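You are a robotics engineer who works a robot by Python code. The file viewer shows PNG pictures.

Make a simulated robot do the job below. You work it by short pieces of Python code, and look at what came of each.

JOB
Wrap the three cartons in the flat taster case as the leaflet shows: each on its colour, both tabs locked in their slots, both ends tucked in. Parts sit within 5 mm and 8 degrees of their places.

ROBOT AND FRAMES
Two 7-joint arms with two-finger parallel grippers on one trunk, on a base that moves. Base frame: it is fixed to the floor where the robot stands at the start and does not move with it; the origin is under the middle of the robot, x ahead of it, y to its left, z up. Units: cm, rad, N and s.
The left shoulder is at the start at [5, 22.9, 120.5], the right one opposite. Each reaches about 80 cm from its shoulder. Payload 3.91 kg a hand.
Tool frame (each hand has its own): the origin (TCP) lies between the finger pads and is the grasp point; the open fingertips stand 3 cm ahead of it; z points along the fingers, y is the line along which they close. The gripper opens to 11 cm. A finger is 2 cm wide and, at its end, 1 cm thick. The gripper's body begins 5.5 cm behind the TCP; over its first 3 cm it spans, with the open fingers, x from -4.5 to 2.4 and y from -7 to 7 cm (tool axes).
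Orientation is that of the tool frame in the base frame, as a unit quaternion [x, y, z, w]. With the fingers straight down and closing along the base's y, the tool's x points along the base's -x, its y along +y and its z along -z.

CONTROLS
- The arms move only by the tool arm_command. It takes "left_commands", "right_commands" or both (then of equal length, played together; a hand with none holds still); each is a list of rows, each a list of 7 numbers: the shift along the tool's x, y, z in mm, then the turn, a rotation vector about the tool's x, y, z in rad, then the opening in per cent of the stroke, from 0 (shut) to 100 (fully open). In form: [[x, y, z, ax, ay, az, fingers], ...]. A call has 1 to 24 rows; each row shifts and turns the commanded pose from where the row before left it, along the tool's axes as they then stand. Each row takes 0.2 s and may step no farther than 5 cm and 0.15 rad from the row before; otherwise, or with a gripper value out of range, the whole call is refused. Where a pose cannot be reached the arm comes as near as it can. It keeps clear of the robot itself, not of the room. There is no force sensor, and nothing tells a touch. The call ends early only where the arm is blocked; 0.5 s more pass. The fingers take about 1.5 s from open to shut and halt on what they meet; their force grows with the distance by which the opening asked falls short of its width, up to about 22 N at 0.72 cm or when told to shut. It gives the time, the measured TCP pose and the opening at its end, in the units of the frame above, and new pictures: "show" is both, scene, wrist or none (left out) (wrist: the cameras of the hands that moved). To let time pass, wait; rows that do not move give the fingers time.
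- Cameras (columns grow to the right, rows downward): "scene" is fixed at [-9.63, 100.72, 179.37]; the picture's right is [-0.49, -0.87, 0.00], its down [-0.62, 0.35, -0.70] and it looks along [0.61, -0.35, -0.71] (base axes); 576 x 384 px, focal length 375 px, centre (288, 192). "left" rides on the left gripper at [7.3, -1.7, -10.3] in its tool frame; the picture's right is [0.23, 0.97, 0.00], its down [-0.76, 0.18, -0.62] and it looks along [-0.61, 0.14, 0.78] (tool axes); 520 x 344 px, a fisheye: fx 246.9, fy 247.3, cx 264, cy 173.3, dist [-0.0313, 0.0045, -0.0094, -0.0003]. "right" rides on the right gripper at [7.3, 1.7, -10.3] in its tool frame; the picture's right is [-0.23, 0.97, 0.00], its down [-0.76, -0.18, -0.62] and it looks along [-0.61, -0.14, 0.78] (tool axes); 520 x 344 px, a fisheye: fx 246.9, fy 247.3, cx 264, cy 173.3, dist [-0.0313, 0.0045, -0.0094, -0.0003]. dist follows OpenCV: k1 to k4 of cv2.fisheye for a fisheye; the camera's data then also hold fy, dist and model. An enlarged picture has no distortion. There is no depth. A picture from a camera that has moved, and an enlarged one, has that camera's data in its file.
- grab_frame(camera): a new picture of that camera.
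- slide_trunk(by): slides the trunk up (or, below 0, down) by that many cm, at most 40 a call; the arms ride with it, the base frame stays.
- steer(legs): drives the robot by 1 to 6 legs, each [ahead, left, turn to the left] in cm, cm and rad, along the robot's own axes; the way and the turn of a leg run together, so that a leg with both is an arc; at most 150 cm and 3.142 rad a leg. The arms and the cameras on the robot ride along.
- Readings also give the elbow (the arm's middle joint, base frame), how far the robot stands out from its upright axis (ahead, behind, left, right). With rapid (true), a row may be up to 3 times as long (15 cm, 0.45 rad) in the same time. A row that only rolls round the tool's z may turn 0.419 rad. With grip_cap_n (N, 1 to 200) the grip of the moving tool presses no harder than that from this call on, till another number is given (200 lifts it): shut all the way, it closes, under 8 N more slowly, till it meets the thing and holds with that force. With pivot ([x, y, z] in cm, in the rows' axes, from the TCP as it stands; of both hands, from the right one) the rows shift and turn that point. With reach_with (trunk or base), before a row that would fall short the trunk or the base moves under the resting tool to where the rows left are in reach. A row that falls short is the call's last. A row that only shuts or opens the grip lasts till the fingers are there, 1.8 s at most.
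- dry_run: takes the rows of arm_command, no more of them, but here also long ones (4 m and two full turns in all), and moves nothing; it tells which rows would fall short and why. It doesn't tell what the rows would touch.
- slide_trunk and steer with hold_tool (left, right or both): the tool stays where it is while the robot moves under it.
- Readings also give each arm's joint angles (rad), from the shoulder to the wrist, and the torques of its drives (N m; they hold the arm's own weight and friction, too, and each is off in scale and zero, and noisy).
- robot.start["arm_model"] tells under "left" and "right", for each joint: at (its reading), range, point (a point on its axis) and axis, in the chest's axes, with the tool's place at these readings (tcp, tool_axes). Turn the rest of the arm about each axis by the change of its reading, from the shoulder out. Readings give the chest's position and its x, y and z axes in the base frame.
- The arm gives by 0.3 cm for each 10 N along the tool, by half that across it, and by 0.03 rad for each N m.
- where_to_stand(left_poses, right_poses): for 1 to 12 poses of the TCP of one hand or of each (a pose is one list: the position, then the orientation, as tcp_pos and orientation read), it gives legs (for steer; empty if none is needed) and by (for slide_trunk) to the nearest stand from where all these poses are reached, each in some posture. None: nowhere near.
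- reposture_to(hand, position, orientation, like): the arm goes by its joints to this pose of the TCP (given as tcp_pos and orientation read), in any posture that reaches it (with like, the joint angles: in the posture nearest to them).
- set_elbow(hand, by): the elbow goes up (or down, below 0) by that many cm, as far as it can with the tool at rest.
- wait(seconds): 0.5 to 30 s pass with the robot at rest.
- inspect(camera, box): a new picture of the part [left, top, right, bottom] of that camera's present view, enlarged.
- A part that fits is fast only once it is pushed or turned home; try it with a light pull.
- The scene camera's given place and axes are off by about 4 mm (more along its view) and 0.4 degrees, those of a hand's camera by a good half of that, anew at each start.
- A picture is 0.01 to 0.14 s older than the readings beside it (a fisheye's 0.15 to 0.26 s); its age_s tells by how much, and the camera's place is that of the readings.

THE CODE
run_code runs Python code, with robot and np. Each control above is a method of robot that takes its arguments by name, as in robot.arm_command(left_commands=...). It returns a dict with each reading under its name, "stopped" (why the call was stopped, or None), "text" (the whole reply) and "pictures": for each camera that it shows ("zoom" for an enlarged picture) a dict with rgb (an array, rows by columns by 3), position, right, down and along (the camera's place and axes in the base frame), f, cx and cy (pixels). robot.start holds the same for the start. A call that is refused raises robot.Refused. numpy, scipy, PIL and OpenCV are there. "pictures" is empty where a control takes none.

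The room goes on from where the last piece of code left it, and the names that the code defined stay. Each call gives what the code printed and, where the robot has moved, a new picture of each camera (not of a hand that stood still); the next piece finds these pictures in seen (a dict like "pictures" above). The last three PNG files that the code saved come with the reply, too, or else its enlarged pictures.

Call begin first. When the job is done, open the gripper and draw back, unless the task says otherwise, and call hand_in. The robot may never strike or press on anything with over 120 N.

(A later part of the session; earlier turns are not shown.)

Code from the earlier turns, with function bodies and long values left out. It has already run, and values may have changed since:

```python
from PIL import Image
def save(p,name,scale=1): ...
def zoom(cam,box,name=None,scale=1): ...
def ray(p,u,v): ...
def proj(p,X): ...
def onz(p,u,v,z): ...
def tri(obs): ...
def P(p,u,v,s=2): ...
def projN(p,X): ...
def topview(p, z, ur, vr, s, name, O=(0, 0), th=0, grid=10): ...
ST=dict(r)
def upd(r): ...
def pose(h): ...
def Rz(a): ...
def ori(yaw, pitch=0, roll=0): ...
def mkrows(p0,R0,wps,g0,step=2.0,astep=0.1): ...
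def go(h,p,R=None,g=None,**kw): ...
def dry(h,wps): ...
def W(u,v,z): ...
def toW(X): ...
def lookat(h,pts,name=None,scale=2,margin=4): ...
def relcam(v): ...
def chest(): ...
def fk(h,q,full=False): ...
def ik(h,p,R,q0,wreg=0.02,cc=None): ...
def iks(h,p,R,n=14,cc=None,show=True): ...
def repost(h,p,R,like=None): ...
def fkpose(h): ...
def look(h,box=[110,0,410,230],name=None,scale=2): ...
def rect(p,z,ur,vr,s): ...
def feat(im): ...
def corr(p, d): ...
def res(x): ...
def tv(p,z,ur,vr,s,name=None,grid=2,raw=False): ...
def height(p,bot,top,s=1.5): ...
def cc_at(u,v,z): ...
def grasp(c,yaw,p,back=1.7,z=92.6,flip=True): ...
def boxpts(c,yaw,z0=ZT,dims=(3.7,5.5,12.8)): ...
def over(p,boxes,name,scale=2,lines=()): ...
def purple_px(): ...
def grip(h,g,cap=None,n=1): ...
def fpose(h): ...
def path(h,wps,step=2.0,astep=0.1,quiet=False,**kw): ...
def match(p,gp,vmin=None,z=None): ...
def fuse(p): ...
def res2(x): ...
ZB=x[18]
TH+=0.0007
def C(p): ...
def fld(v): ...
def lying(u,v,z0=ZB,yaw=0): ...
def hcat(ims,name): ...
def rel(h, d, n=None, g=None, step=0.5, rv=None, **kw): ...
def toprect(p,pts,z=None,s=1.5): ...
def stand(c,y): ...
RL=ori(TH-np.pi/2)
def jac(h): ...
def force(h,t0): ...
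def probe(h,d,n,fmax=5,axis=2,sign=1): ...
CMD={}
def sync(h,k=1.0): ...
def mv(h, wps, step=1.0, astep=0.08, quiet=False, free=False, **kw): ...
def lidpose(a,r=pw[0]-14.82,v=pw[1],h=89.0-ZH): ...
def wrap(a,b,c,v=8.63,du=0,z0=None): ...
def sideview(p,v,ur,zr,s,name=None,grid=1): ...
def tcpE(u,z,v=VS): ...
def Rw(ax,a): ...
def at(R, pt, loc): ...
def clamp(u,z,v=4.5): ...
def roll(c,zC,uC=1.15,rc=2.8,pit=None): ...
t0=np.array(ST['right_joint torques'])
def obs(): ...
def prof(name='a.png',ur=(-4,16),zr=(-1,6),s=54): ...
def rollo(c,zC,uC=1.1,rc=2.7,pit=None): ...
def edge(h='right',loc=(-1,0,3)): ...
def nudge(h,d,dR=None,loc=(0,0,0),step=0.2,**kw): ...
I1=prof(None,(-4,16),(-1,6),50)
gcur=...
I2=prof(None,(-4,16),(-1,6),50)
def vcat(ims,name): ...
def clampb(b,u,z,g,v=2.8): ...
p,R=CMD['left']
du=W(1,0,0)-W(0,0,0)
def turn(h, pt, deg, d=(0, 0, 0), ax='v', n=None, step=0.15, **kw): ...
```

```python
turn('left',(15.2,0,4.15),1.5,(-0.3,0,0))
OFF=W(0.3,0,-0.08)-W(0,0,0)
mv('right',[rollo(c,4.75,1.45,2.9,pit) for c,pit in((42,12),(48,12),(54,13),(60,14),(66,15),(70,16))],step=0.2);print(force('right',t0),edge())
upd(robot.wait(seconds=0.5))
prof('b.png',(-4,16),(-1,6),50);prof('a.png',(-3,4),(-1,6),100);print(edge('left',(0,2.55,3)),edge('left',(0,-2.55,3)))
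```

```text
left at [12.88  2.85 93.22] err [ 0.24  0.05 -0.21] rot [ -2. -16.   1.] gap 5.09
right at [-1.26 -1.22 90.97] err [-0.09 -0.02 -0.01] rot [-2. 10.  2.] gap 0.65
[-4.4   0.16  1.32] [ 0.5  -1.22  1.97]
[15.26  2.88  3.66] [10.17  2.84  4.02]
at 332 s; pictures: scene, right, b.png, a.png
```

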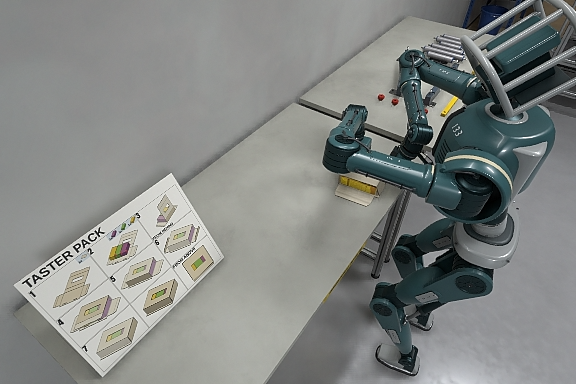

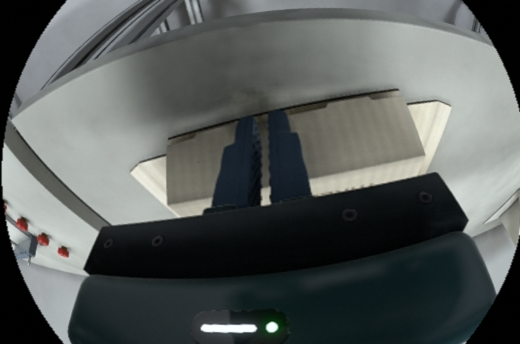

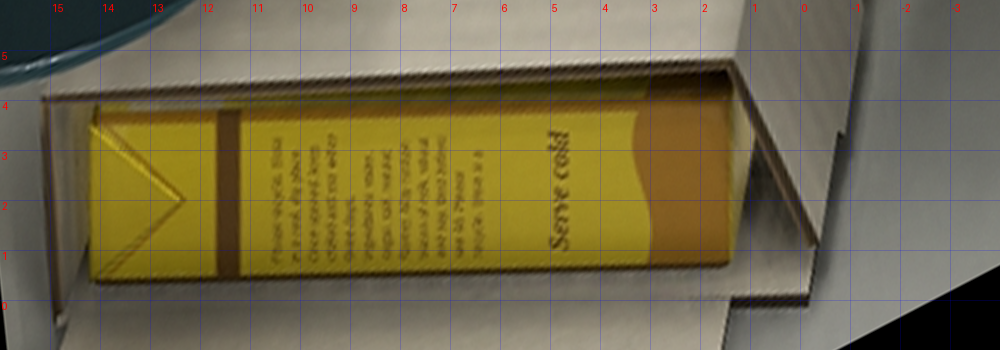

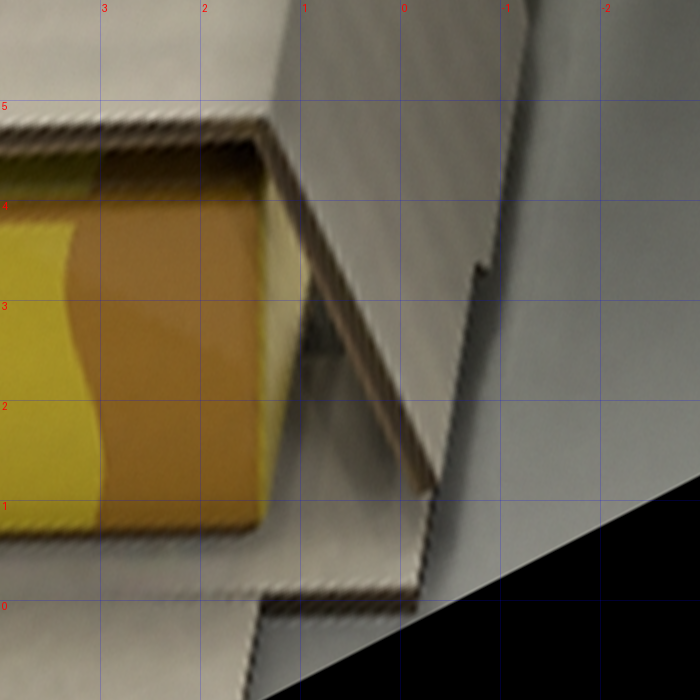

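```python
mv('right',[rollo(c,4.75,1.45,2.9,pit) for c,pit in((74,17),(78,18),(82,19))],step=0.2);print(force('right',t0),edge())
upd(robot.wait(seconds=0.5))
prof('a.png',(-3,4),(-1,6),100)
b=lookat('right',[W(-1,-9,ZB),W(-1,9.5,ZB),W(2,9.5,ZB+4),W(2,-9,ZB+4)],'b.png',2)
b=lookat('right',[W(-1,2,ZB),W(-1,9.5,ZB),W(2,9.5,ZB+3),W(2,2,ZB+3)],'c.png',1.6)
```

```text
right at [-0.92 -1.12 90.57] err [-0.19  0.08 -0.14] rot [-5.  9.  2.] gap 0.65
[-4.03  1.31 -0.72] [ 0.98 -1.13  1.66]
at 334 s; pictures: scene, right, a.png, b.png, c.png
```

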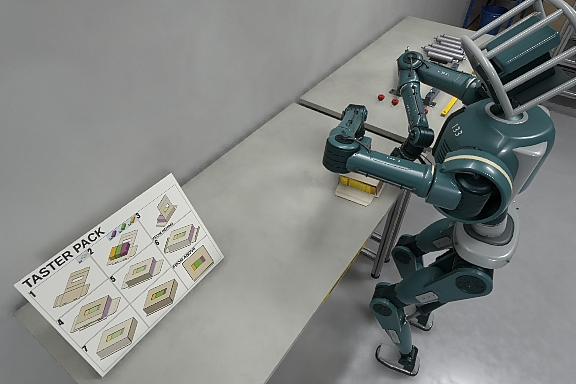

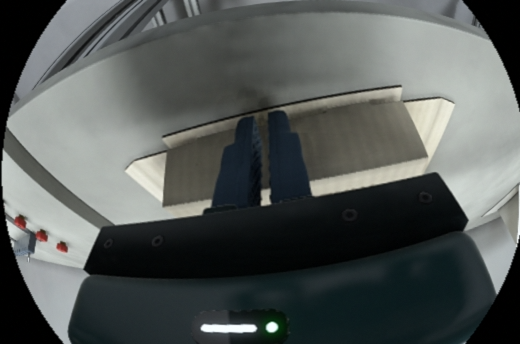

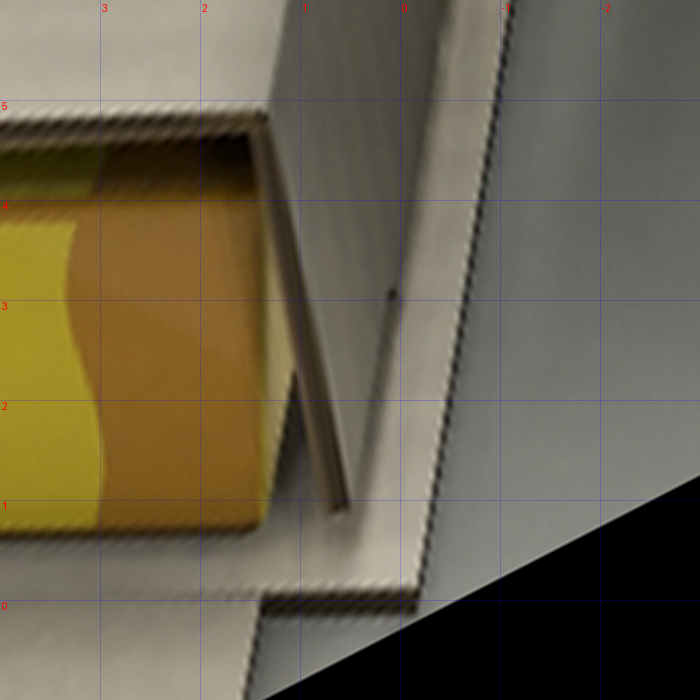

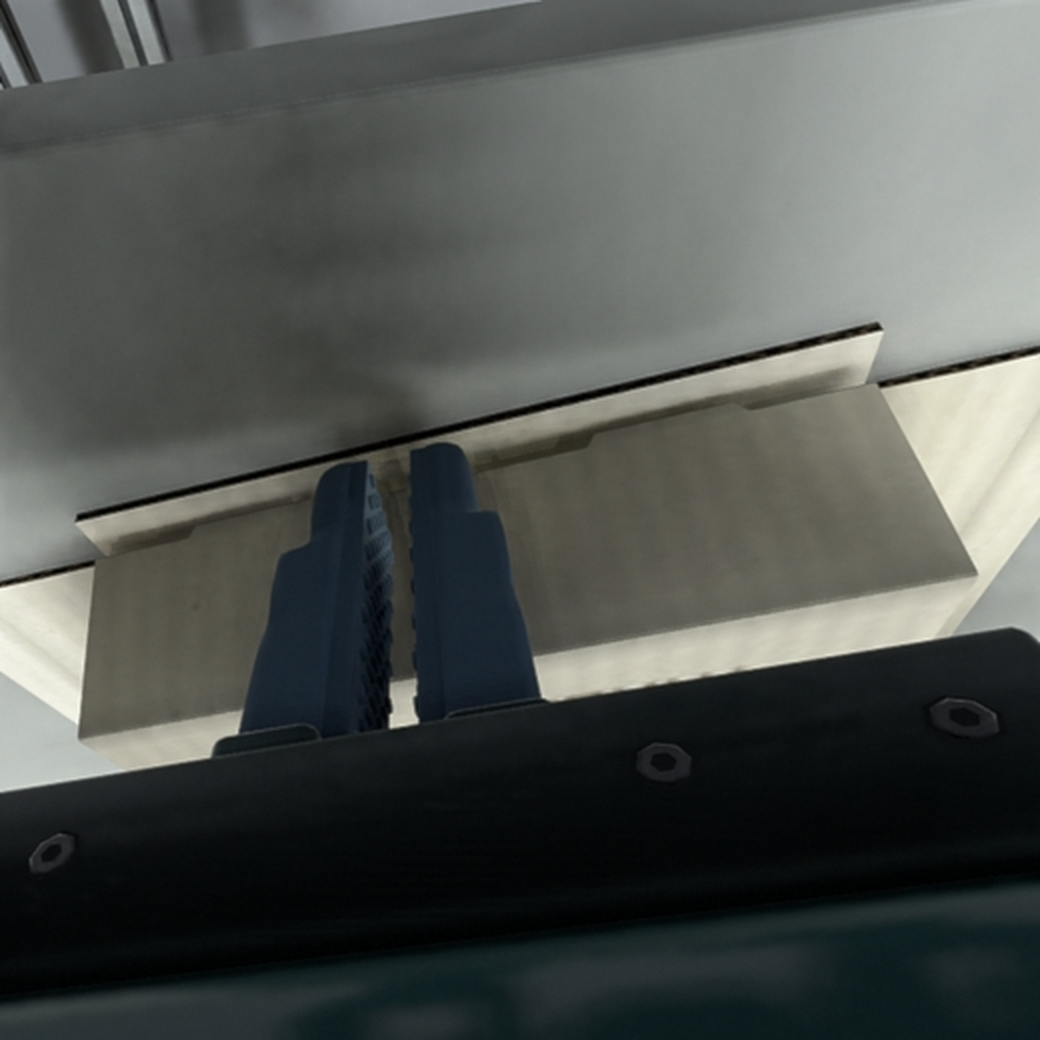

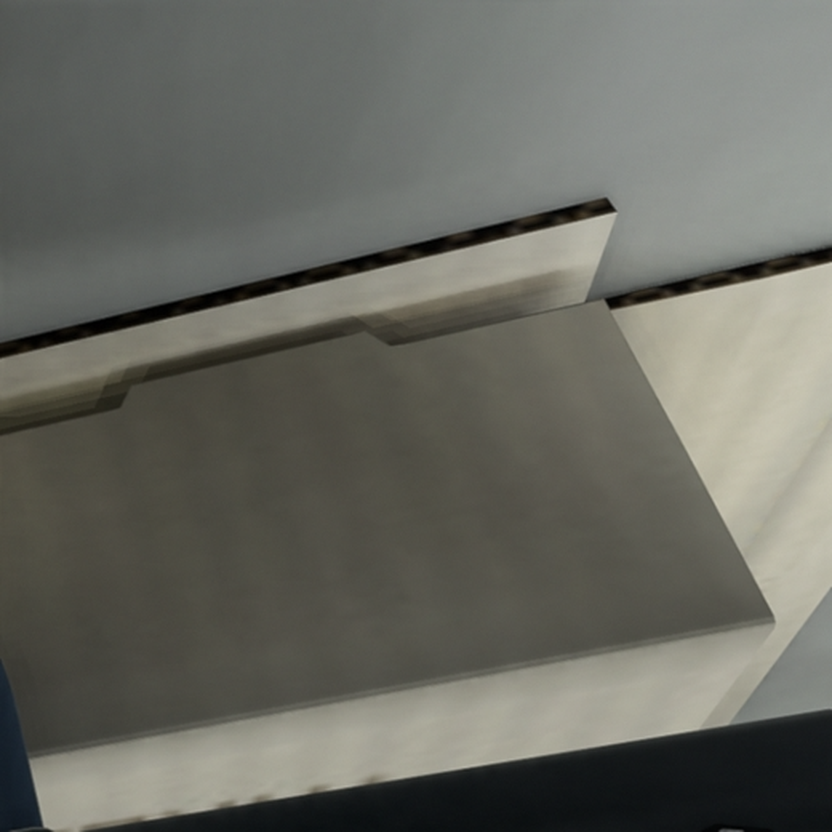

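```python
nudge('right',(0.2,0,-0.1),quiet=True)
turn('left',(15.1,0,4.15),-1.4)
nudge('right',(0.0,0,-0.2),quiet=True)
nudge('right',(0.25,0,0),step=0.08);print(force('right',t0),edge())
upd(robot.wait(seconds=0.5))
prof('a.png',(-3,4),(-1,6),100)
b=lookat('right',[W(-1,-9,ZB),W(-1,9.5,ZB),W(2,9.5,ZB+4),W(2,-9,ZB+4)],'b.png',2)
b=lookat('right',[W(-1,2,ZB),W(-1,9.5,ZB),W(2,9.5,ZB+3),W(2,2,ZB+3)],'c.png',1.6)
```

```text
left at [12.77  2.84 93.12] err [ 0.2   0.04 -0.24] rot [ -0. -10.   6.] gap 5.05
right at [-0.4  -1.13 90.32] err [-0.13  0.07 -0.09] rot [-6. 12.  3.] gap 0.7
[-6.58  3.14 -4.57] [ 1.49 -1.14  1.41]
at 337 s; pictures: scene, right, a.png, b.png, c.png
```

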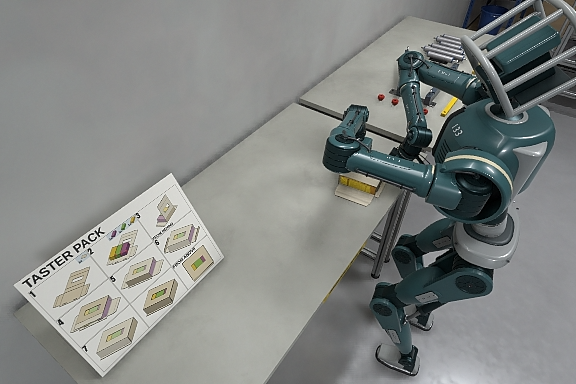

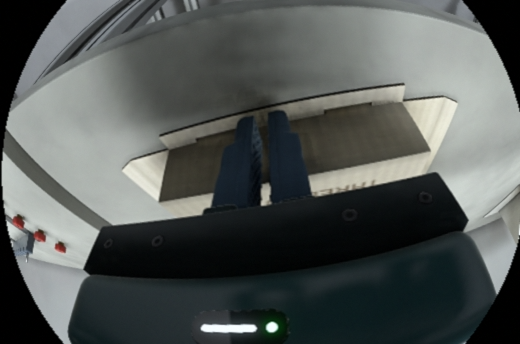

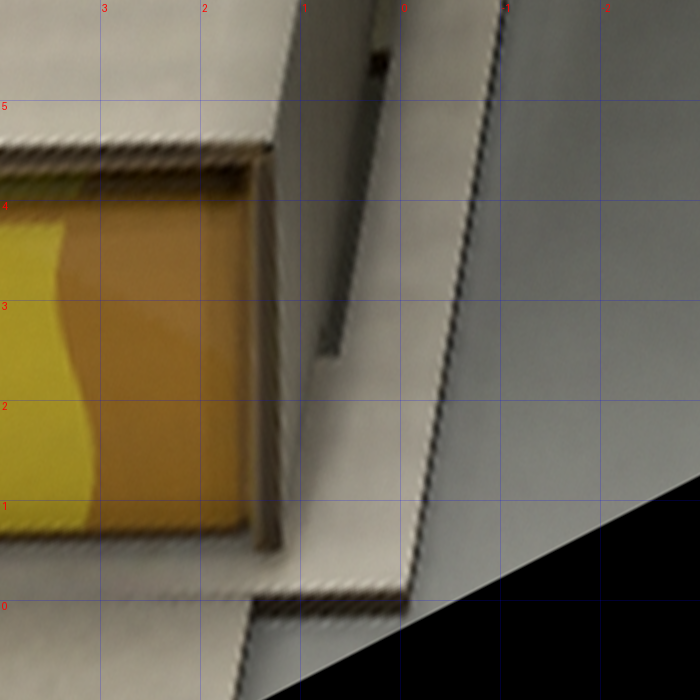

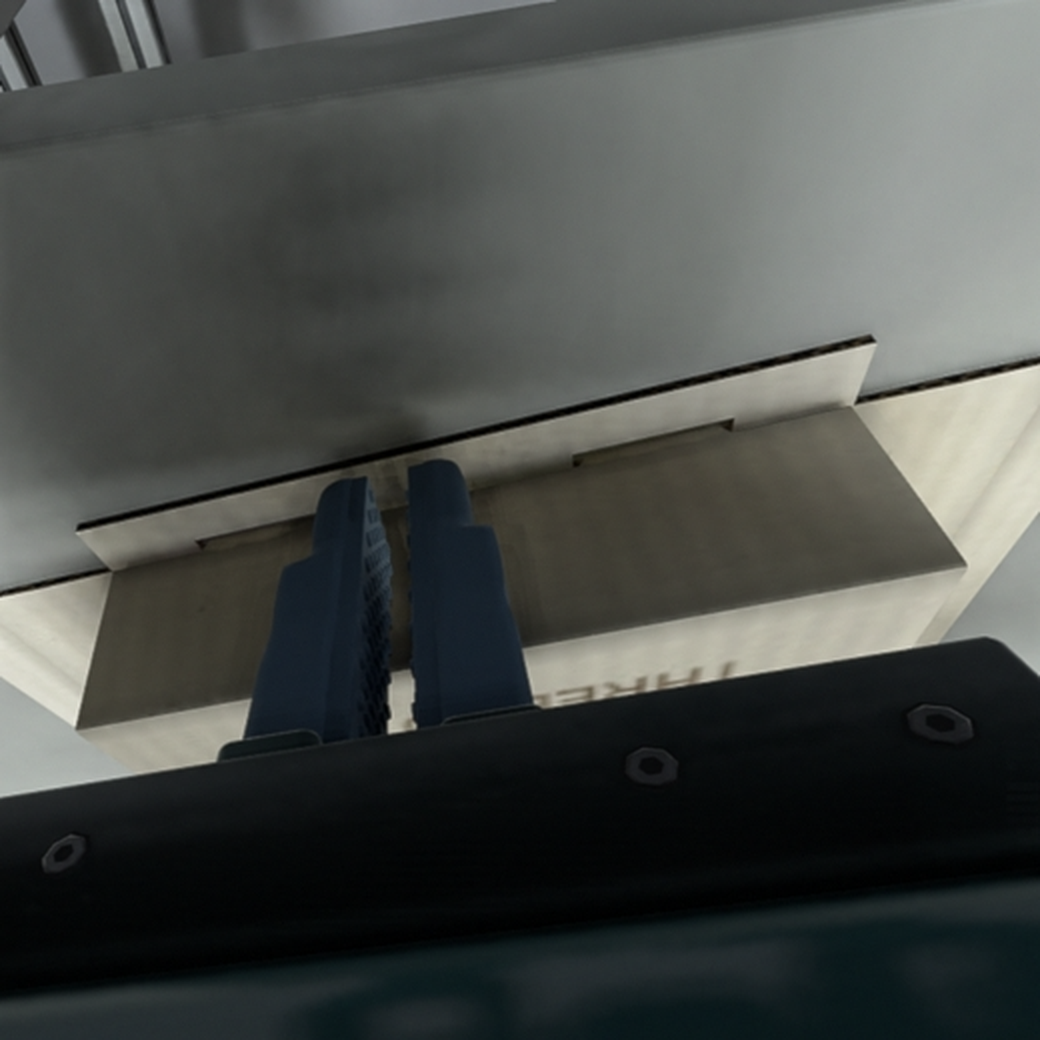

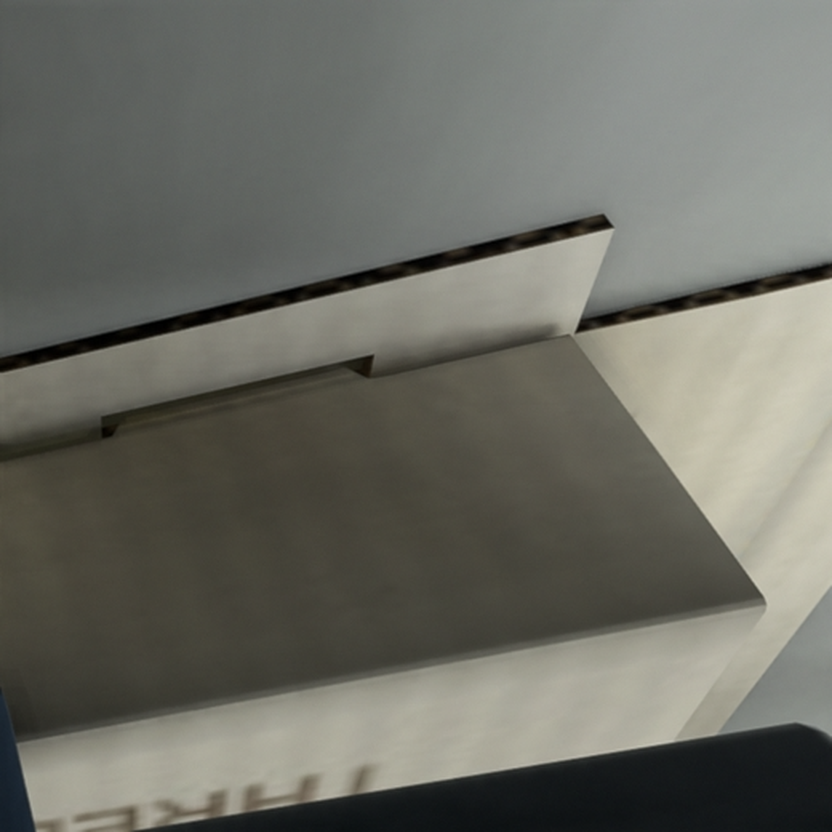

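```python
nudge('right',(-0.1,0,0),quiet=True)
for i in range(2):
    turn('left',(15.1,0,4.15),-0.9,quiet=True)
    nudge('right',(0.0,0,-0.18),quiet=True);print(force('right',t0),edge())
upd(robot.wait(seconds=0.5))
prof('a.png',(-3,4),(-1,6),100)
b=lookat('right',[W(-1,-9,ZB),W(-1,9.5,ZB),W(2,9.5,ZB+4),W(2,-9,ZB+4)],'b.png',2)
b=lookat('right',[W(-1,2,ZB),W(-1,9.5,ZB),W(2,9.5,ZB+3),W(2,2,ZB+3)],'c.png',1.6)
```

```text
[-3.72  2.68 -2.12] [ 1.46 -1.08  1.27]
[-4.19  0.84 -1.44] [ 1.4  -1.06  1.16]
at 340 s; pictures: scene, a.png, b.png, c.png
```

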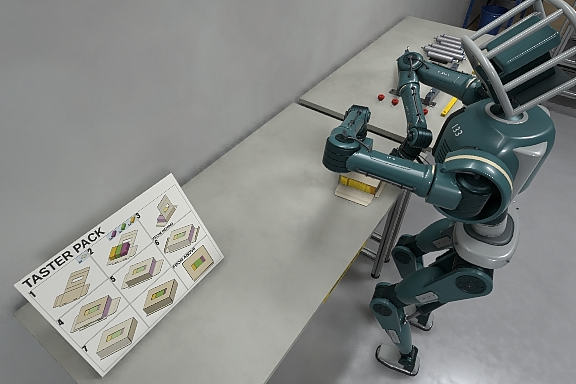

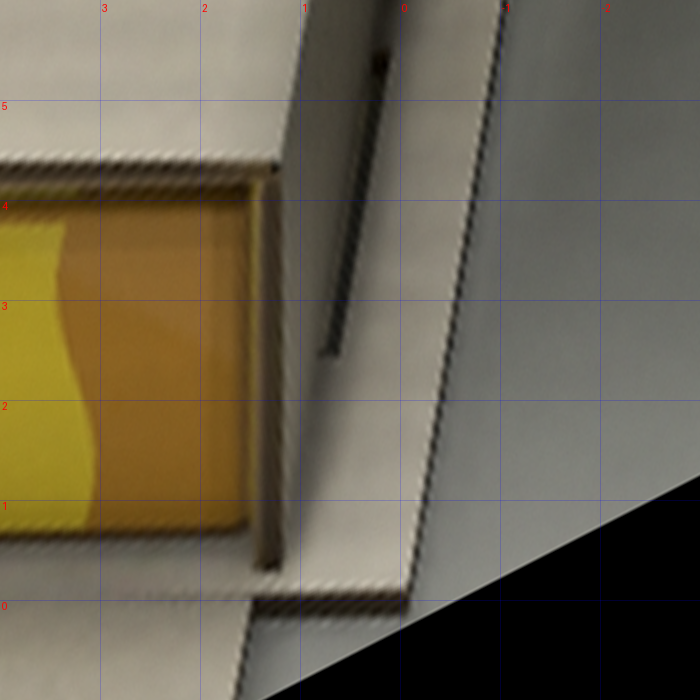

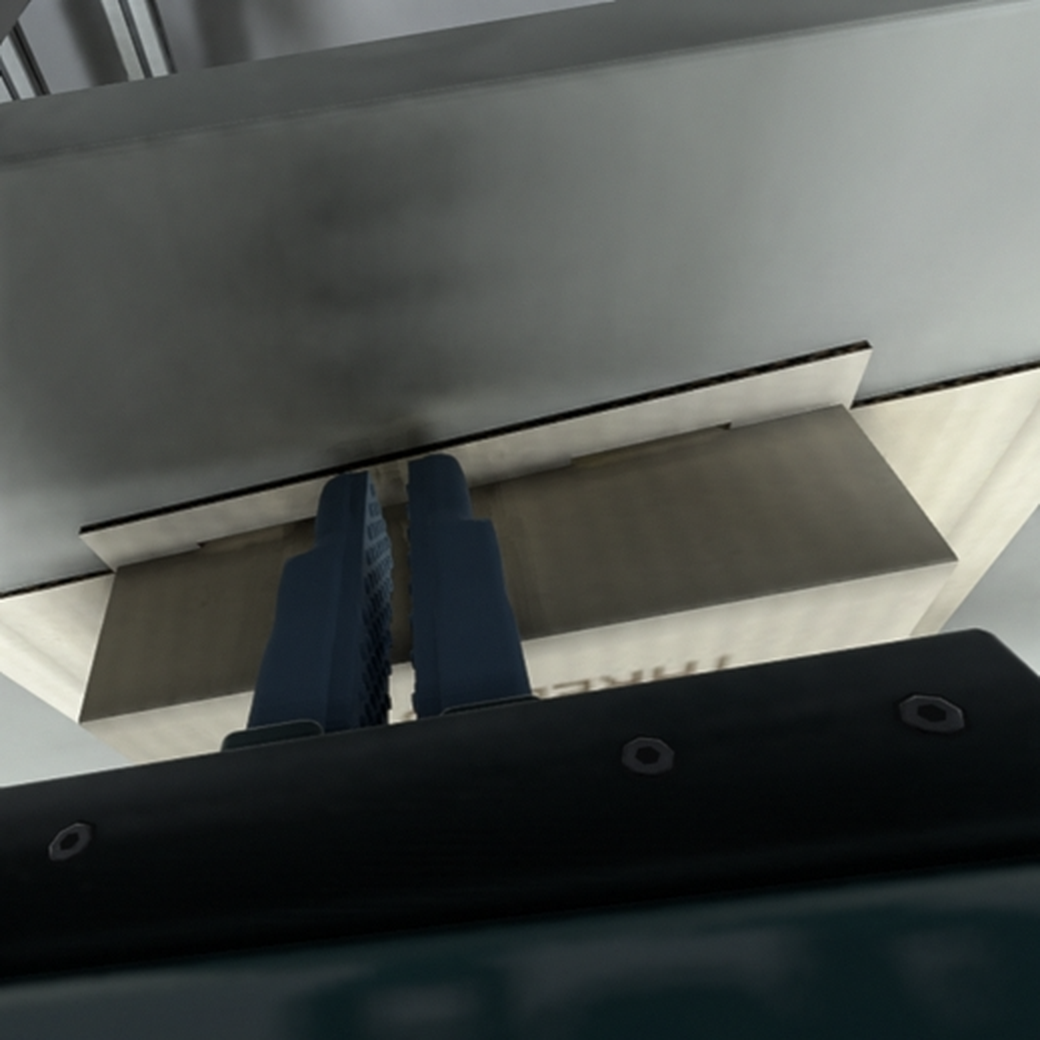

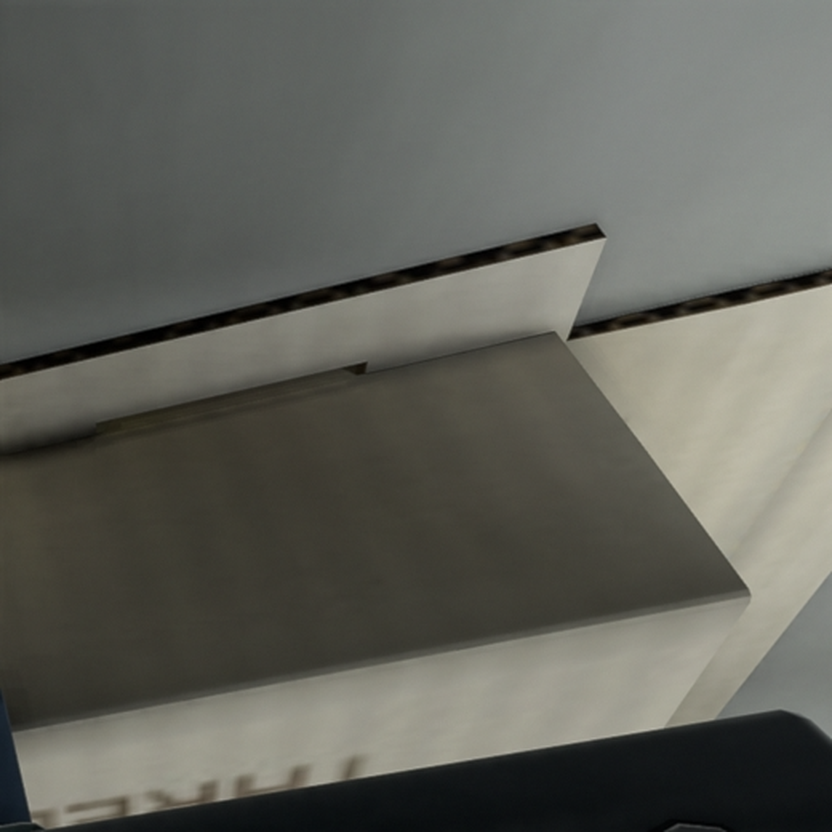

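```python
turn('left',(15.1,0,4.15),-1.2)
nudge('right',(0.0,0,-0.15),quiet=True)
nudge('right',(-0.5,0,0),step=0.1)
nudge('right',(-0.8,0,0.6),step=0.4)
upd(robot.wait(seconds=0.5))
prof('a.png',(-3,16),(-1,6),54)
b=lookat('right',[W(-1,-9,ZB),W(-1,9.5,ZB),W(2,9.5,ZB+4),W(2,-9,ZB+4)],'b.png',2)
```

```text
left at [12.68  2.89 93.12] err [ 0.25  0.09 -0.11] rot [1. 8. 8.] gap 5.05
right at [-0.91 -1.02 89.67] err [-0.03  0.18 -0.22] rot [-4.  2. -1.] gap 0.67
right at [-1.67 -1.04 90.48] err [ 0.01  0.16 -0.02] rot [-4.  0.  1.] gap 0.67
at 345 s; pictures: scene, right, a.png, b.png
```

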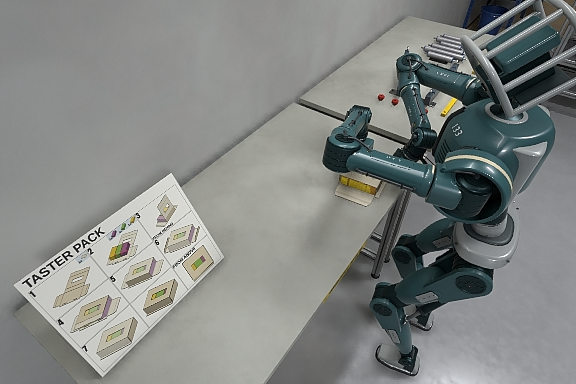

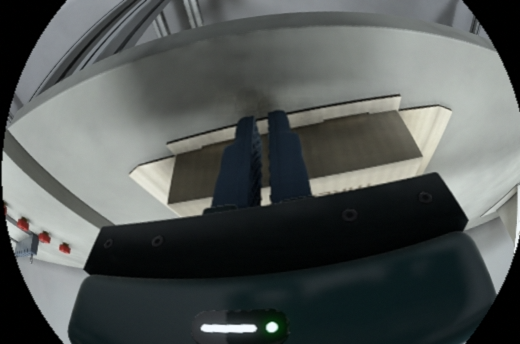

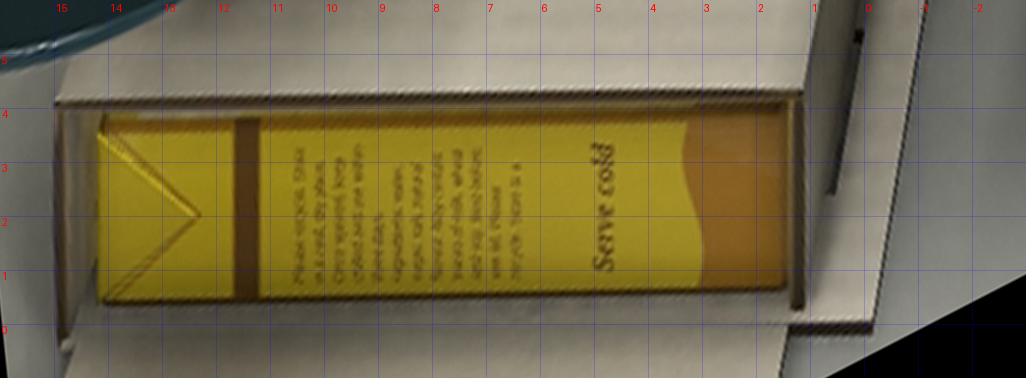

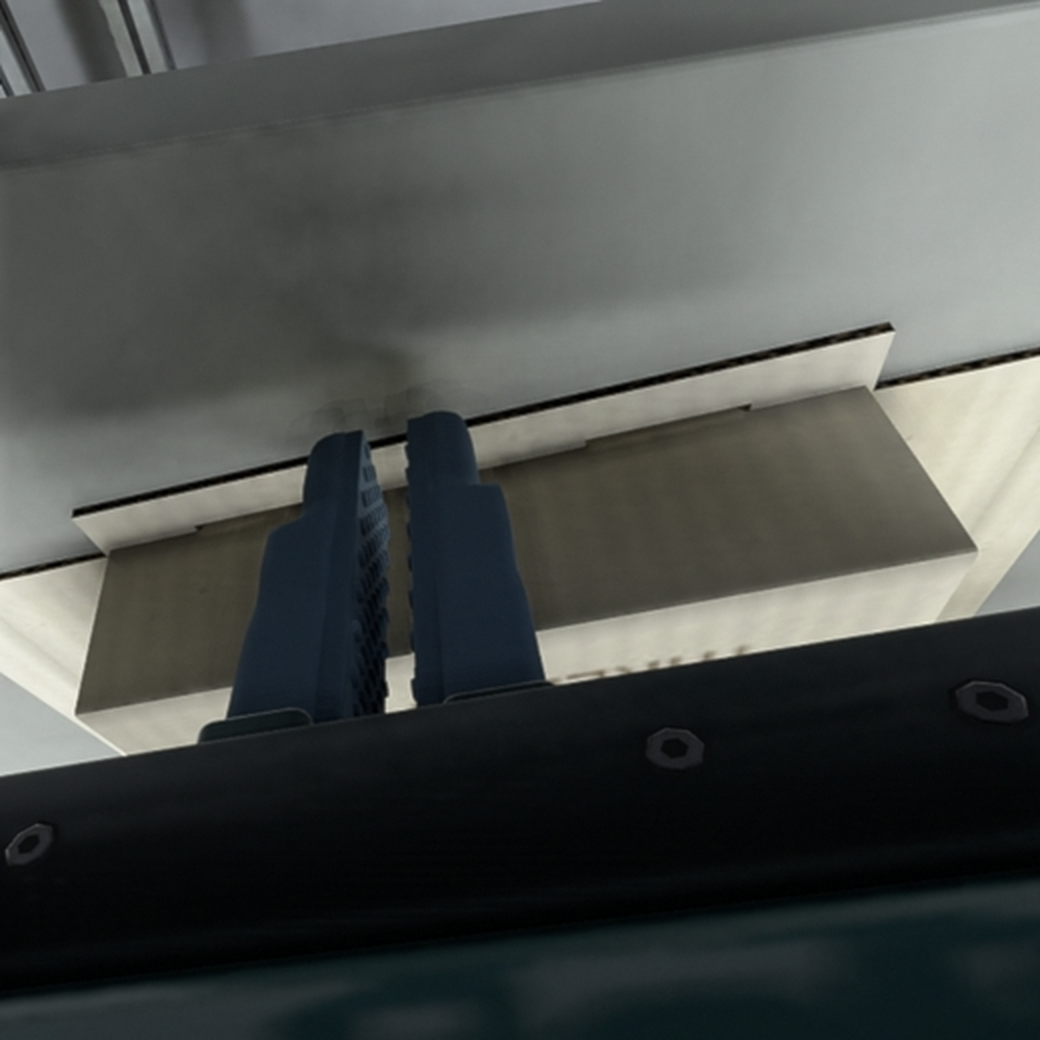

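```python
Rp=ori(TH,np.radians(20))
mv('right',[(at(Rp,(-1.5,-1,6),[1,0,3]),Rp),(at(Rp,(1.0,0,6),[1,0,3]),Rp,73),(at(Rp,(1.75,0,4.9),[1,0,3]),Rp)],step=0.8)
def probe2(h,d,n,fmax,axis=2,sign=1,loc=(0,0,3)):
    t0=None
    for i in range(n):
        nudge(h,d,quiet=True)
        if t0 is None: t0=np.array(ST[h+'_joint torques'])
        F=force(h,t0);print(i,edge(h,loc),'err',toW(fpose(h)[0])-toW(CMD[h][0]),'F',F)
        if sign*F[axis]>fmax: break
probe2('right',(0,0,-0.15),10,13,loc=(1,0,3))
upd(robot.wait(seconds=0.5))
prof('a.png',(-3,16),(-1,6),54)
b=lookat('right',[W(-1,-9,ZB),W(-1,9.5,ZB),W(2,9.5,ZB+4),W(2,-9,ZB+4)],'b.png',2)
```

```text
right at [ 1.63  0.06 94.49] err [-0.03  0.06  0.05] rot [-2.  1.  1.] gap 7.98
0 [1.71 0.07 4.68] err [-0.03  0.08 -0.07] F [0. 0. 0.]
1 [1.77 0.03 4.61] err [0.02 0.03 0.01] F [-0.33  0.6   0.66]
2 [1.7  0.03 4.4 ] err [-0.05  0.04 -0.05] F [0.1  0.62 0.05]
3 [1.9  0.04 4.32] err [0.15 0.05 0.02] F [0.4  0.08 0.16]
4 [1.8  0.09 4.25] err [0.04 0.09 0.1 ] F [1.83 0.16 3.91]
5 [1.8  0.1  4.25] err [0.04 0.11 0.25] F [ 0.42 -3.49  9.32]
6 [1.81 0.09 4.21] err [0.04 0.09 0.36] F [ 1.51  0.93 12.7 ]
7 [1.83 0.07 4.25] err [0.06 0.07 0.55] F [-1.74  1.25 15.95]
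at 352 s; pictures: scene, right, a.png, b.png
```

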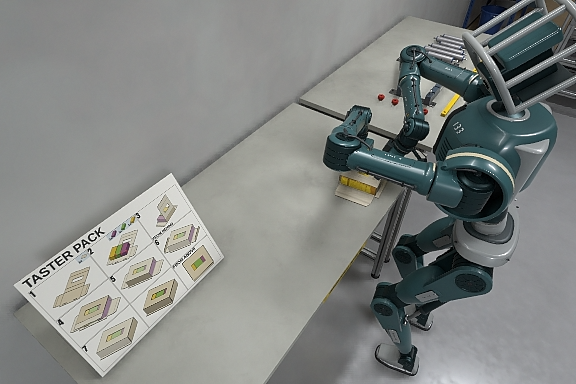

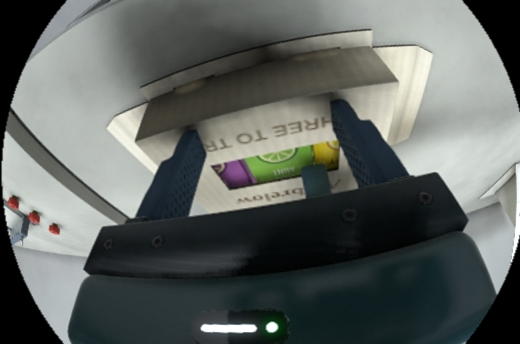

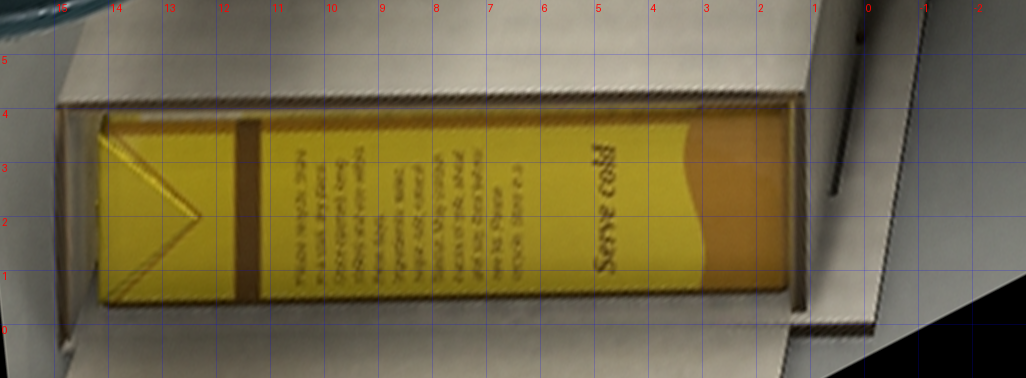

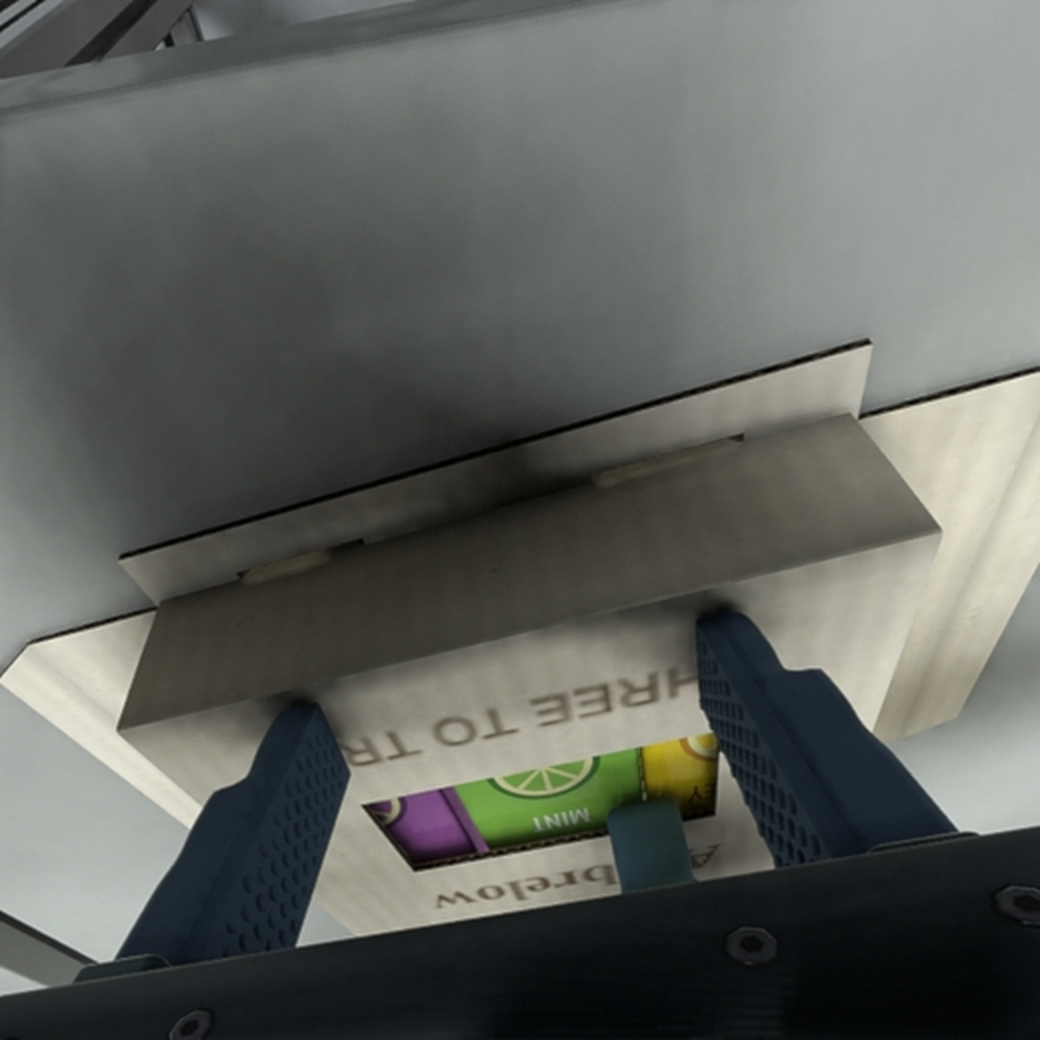

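```python
nudge('right',(0,0,1.5),step=0.3)
for i in range(3):
    turn('left',(15.1,0,4.15),0.7)
    upd(robot.wait(seconds=0.5))
    globals()['J%d'%i]=prof(None,(-1,3),(-1,5),90)
hcat([J0,J1,J2],'a.png')
b=lookat('right',[W(-1,-9,ZB),W(-1,9.5,ZB),W(2,9.5,ZB+4),W(2,-9,ZB+4)],'b.png',2)
```

```text
right at [ 1.7   0.21 94.85] err [0.04 0.21 0.11] rot [-2. -1.  1.] gap 7.98
left at [12.49  2.86 93.2 ] err [ 0.03  0.06 -0.06] rot [ 2. -3.  4.] gap 5.03
left at [12.56  2.86 93.26] err [ 0.06  0.06 -0.03] rot [ 1. -4. -1.] gap 5.03
left at [12.55  2.92 93.25] err [ 0.02  0.12 -0.07] rot [  0. -11.   0.] gap 5.03
at 356 s; pictures: scene, right, a.png, b.png
```

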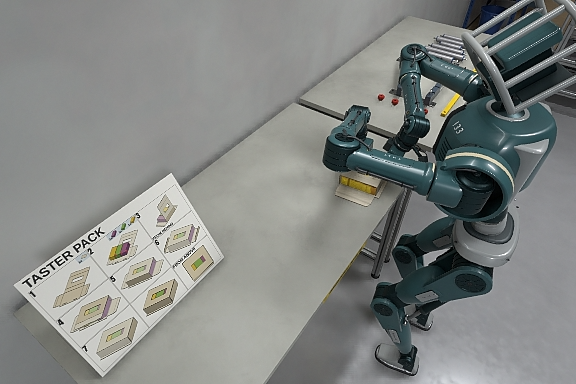

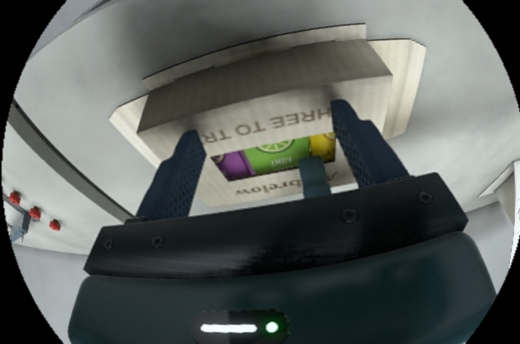

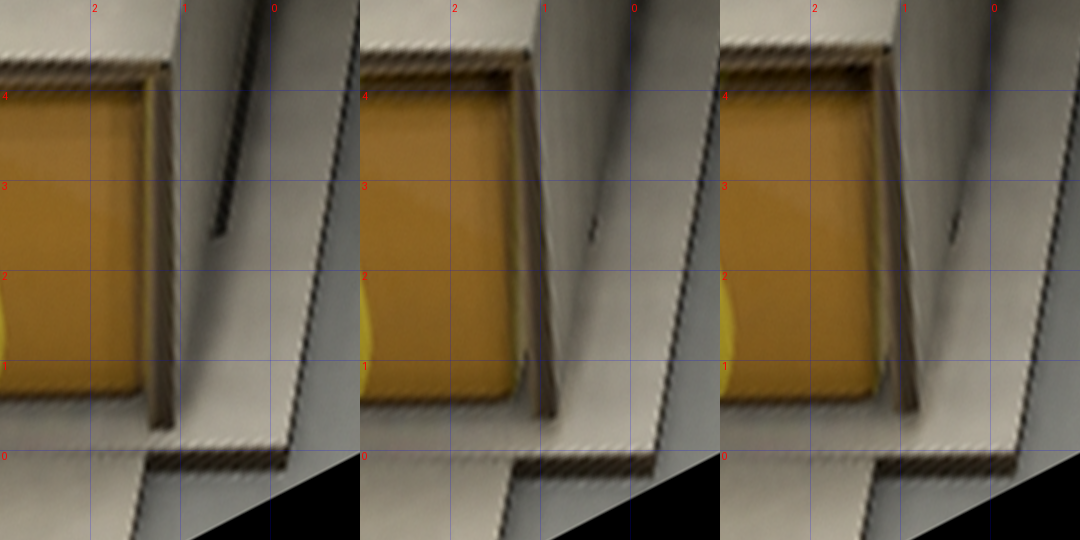

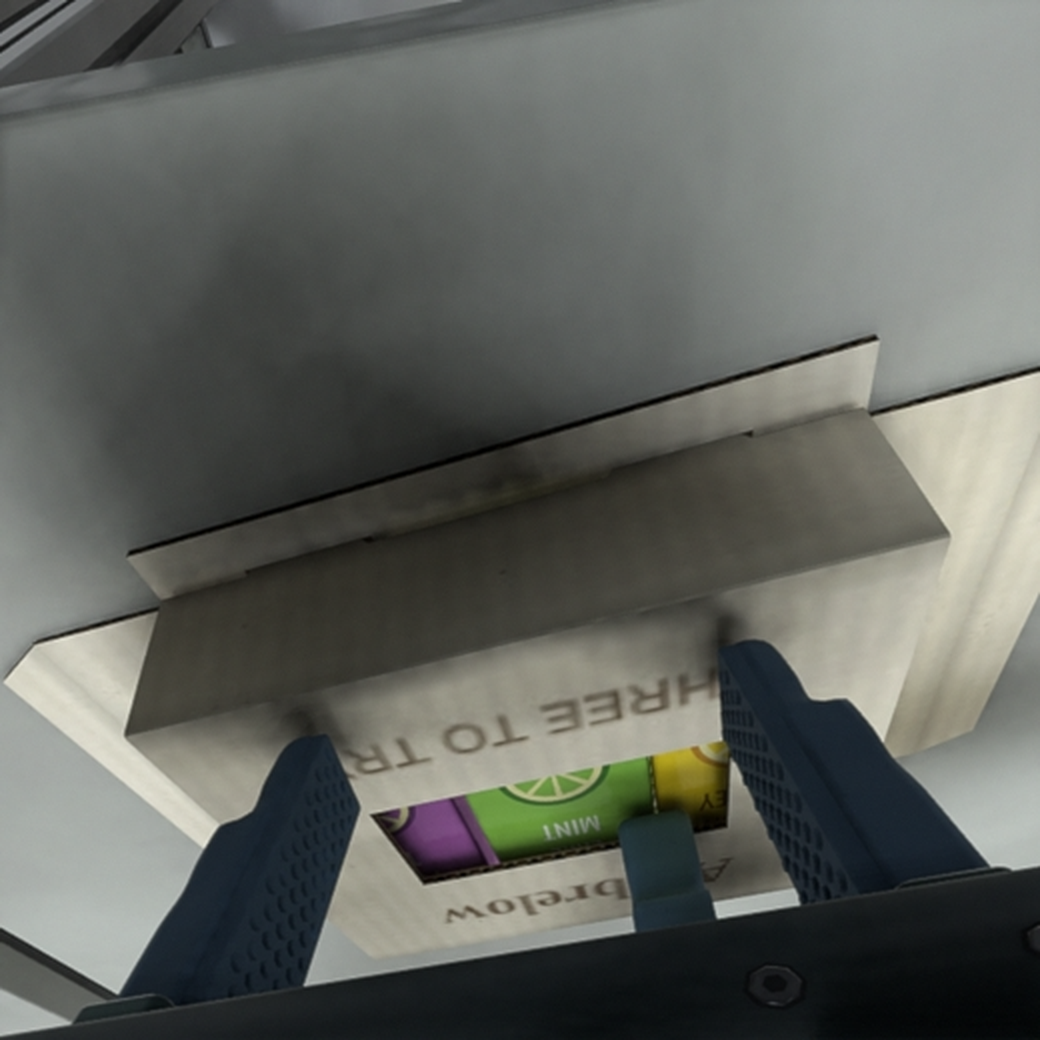

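```python
mv('right',[(at(Rp,(-1.0,0,6),[-1,0,3]),Rp,6),(at(Rp,(0.55,0,1.8),[-1,0,3]),Rp)],step=0.8)
Js=[]
for i in range(4):
    turn('left',(15.1,0,4.15),0.6)
    upd(robot.wait(seconds=0.5))
    Js.append(prof(None,(-0.6,2.4),(-1,5),90))
hcat(Js,'a.png')
b=lookat('right',[W(-1,-9,ZB),W(-1,9.5,ZB),W(2,9.5,ZB+4),W(2,-9,ZB+4)],'b.png',2)
```

```text
STOPPED None ["right hand out of reach, approached as far as the arm can: row 6 (row 6: the arm would meet the robot's body; short by 0.8 cm and 0.0 rad)"]
right at [-2.    0.06 94.83] err [-0.58  0.06  4.18] rot [-2.  1.  1.] gap 1.96
Traceback (most recent call last):
  File "code83", line 1, in <module>
    mv('right',[(at(Rp,(-1.0,0,6),[-1,0,3]),Rp,6),(at(Rp,(0.55,0,1.8),[-1,0,3]),Rp)],step=0.8)
    ~~^^^^^^^^^^^^^^^^^^^^^^^^^^^^^^^^^^^^^^^^^^^^^^^^^^^^^^^^^^^^^^^^^^^^^^^^^^^^^^^^^^^^^^^^
  File "code56", line 21, in mv
    if not ok: sync(h);raise RuntimeError('move ended early')
                       ^^^^^^^^^^^^^^^^^^^^^^^^^^^^^^^^^^^^^^
RuntimeError: move ended early
at 358 s; pictures: scene, right
```

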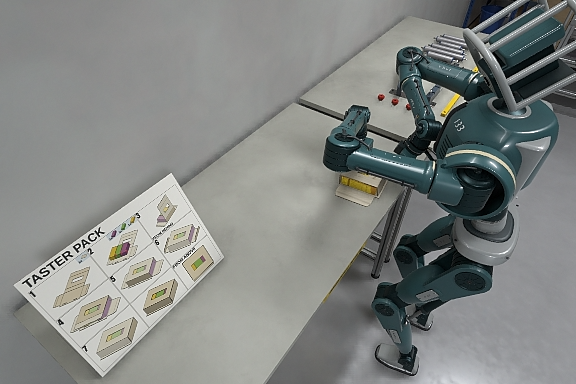

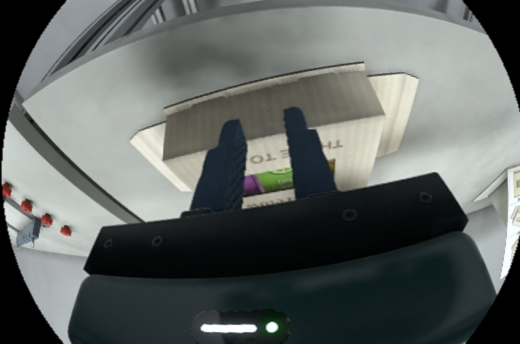

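```python
Rp=ori(TH,np.radians(12))
mv('right',[(at(Rp,(0.0,0,5.5),[-1,0,3]),Rp,6),(at(Rp,(0.2,0,1.8),[-1,0,3]),Rp),(at(Rp,(0.6,0,1.8),[-1,0,3]),Rp)],step=0.8)
Js=[]
for i in range(4):
    turn('left',(15.1,0,4.15),0.6)
    upd(robot.wait(seconds=0.5))
    Js.append(prof(None,(-0.6,2.4),(-1,5),90))
hcat(Js,'a.png')
b=lookat('right',[W(-1,-9,ZB),W(-1,9.5,ZB),W(2,9.5,ZB+4),W(2,-9,ZB+4)],'b.png',2)
```

```text
right at [-1.1  -0.08 90.91] err [-0.1  -0.08  0.  ] rot [-1. -0. -3.] gap 0.66
left at [12.6   2.75 93.22] err [ 0.04 -0.05 -0.13] rot [ 2. -1. -0.] gap 5.03
left at [12.66  2.76 93.23] err [ 0.07 -0.04 -0.15] rot [-1. -4.  0.] gap 5.03
left at [12.7   2.85 93.3 ] err [ 0.08  0.05 -0.1 ] rot [-1. -4.  2.] gap 5.03
left at [12.68  2.85 93.33] err [ 0.03  0.05 -0.09] rot [-2. -7.  2.] gap 5.06
at 364 s; pictures: scene, right, a.png, b.png
```

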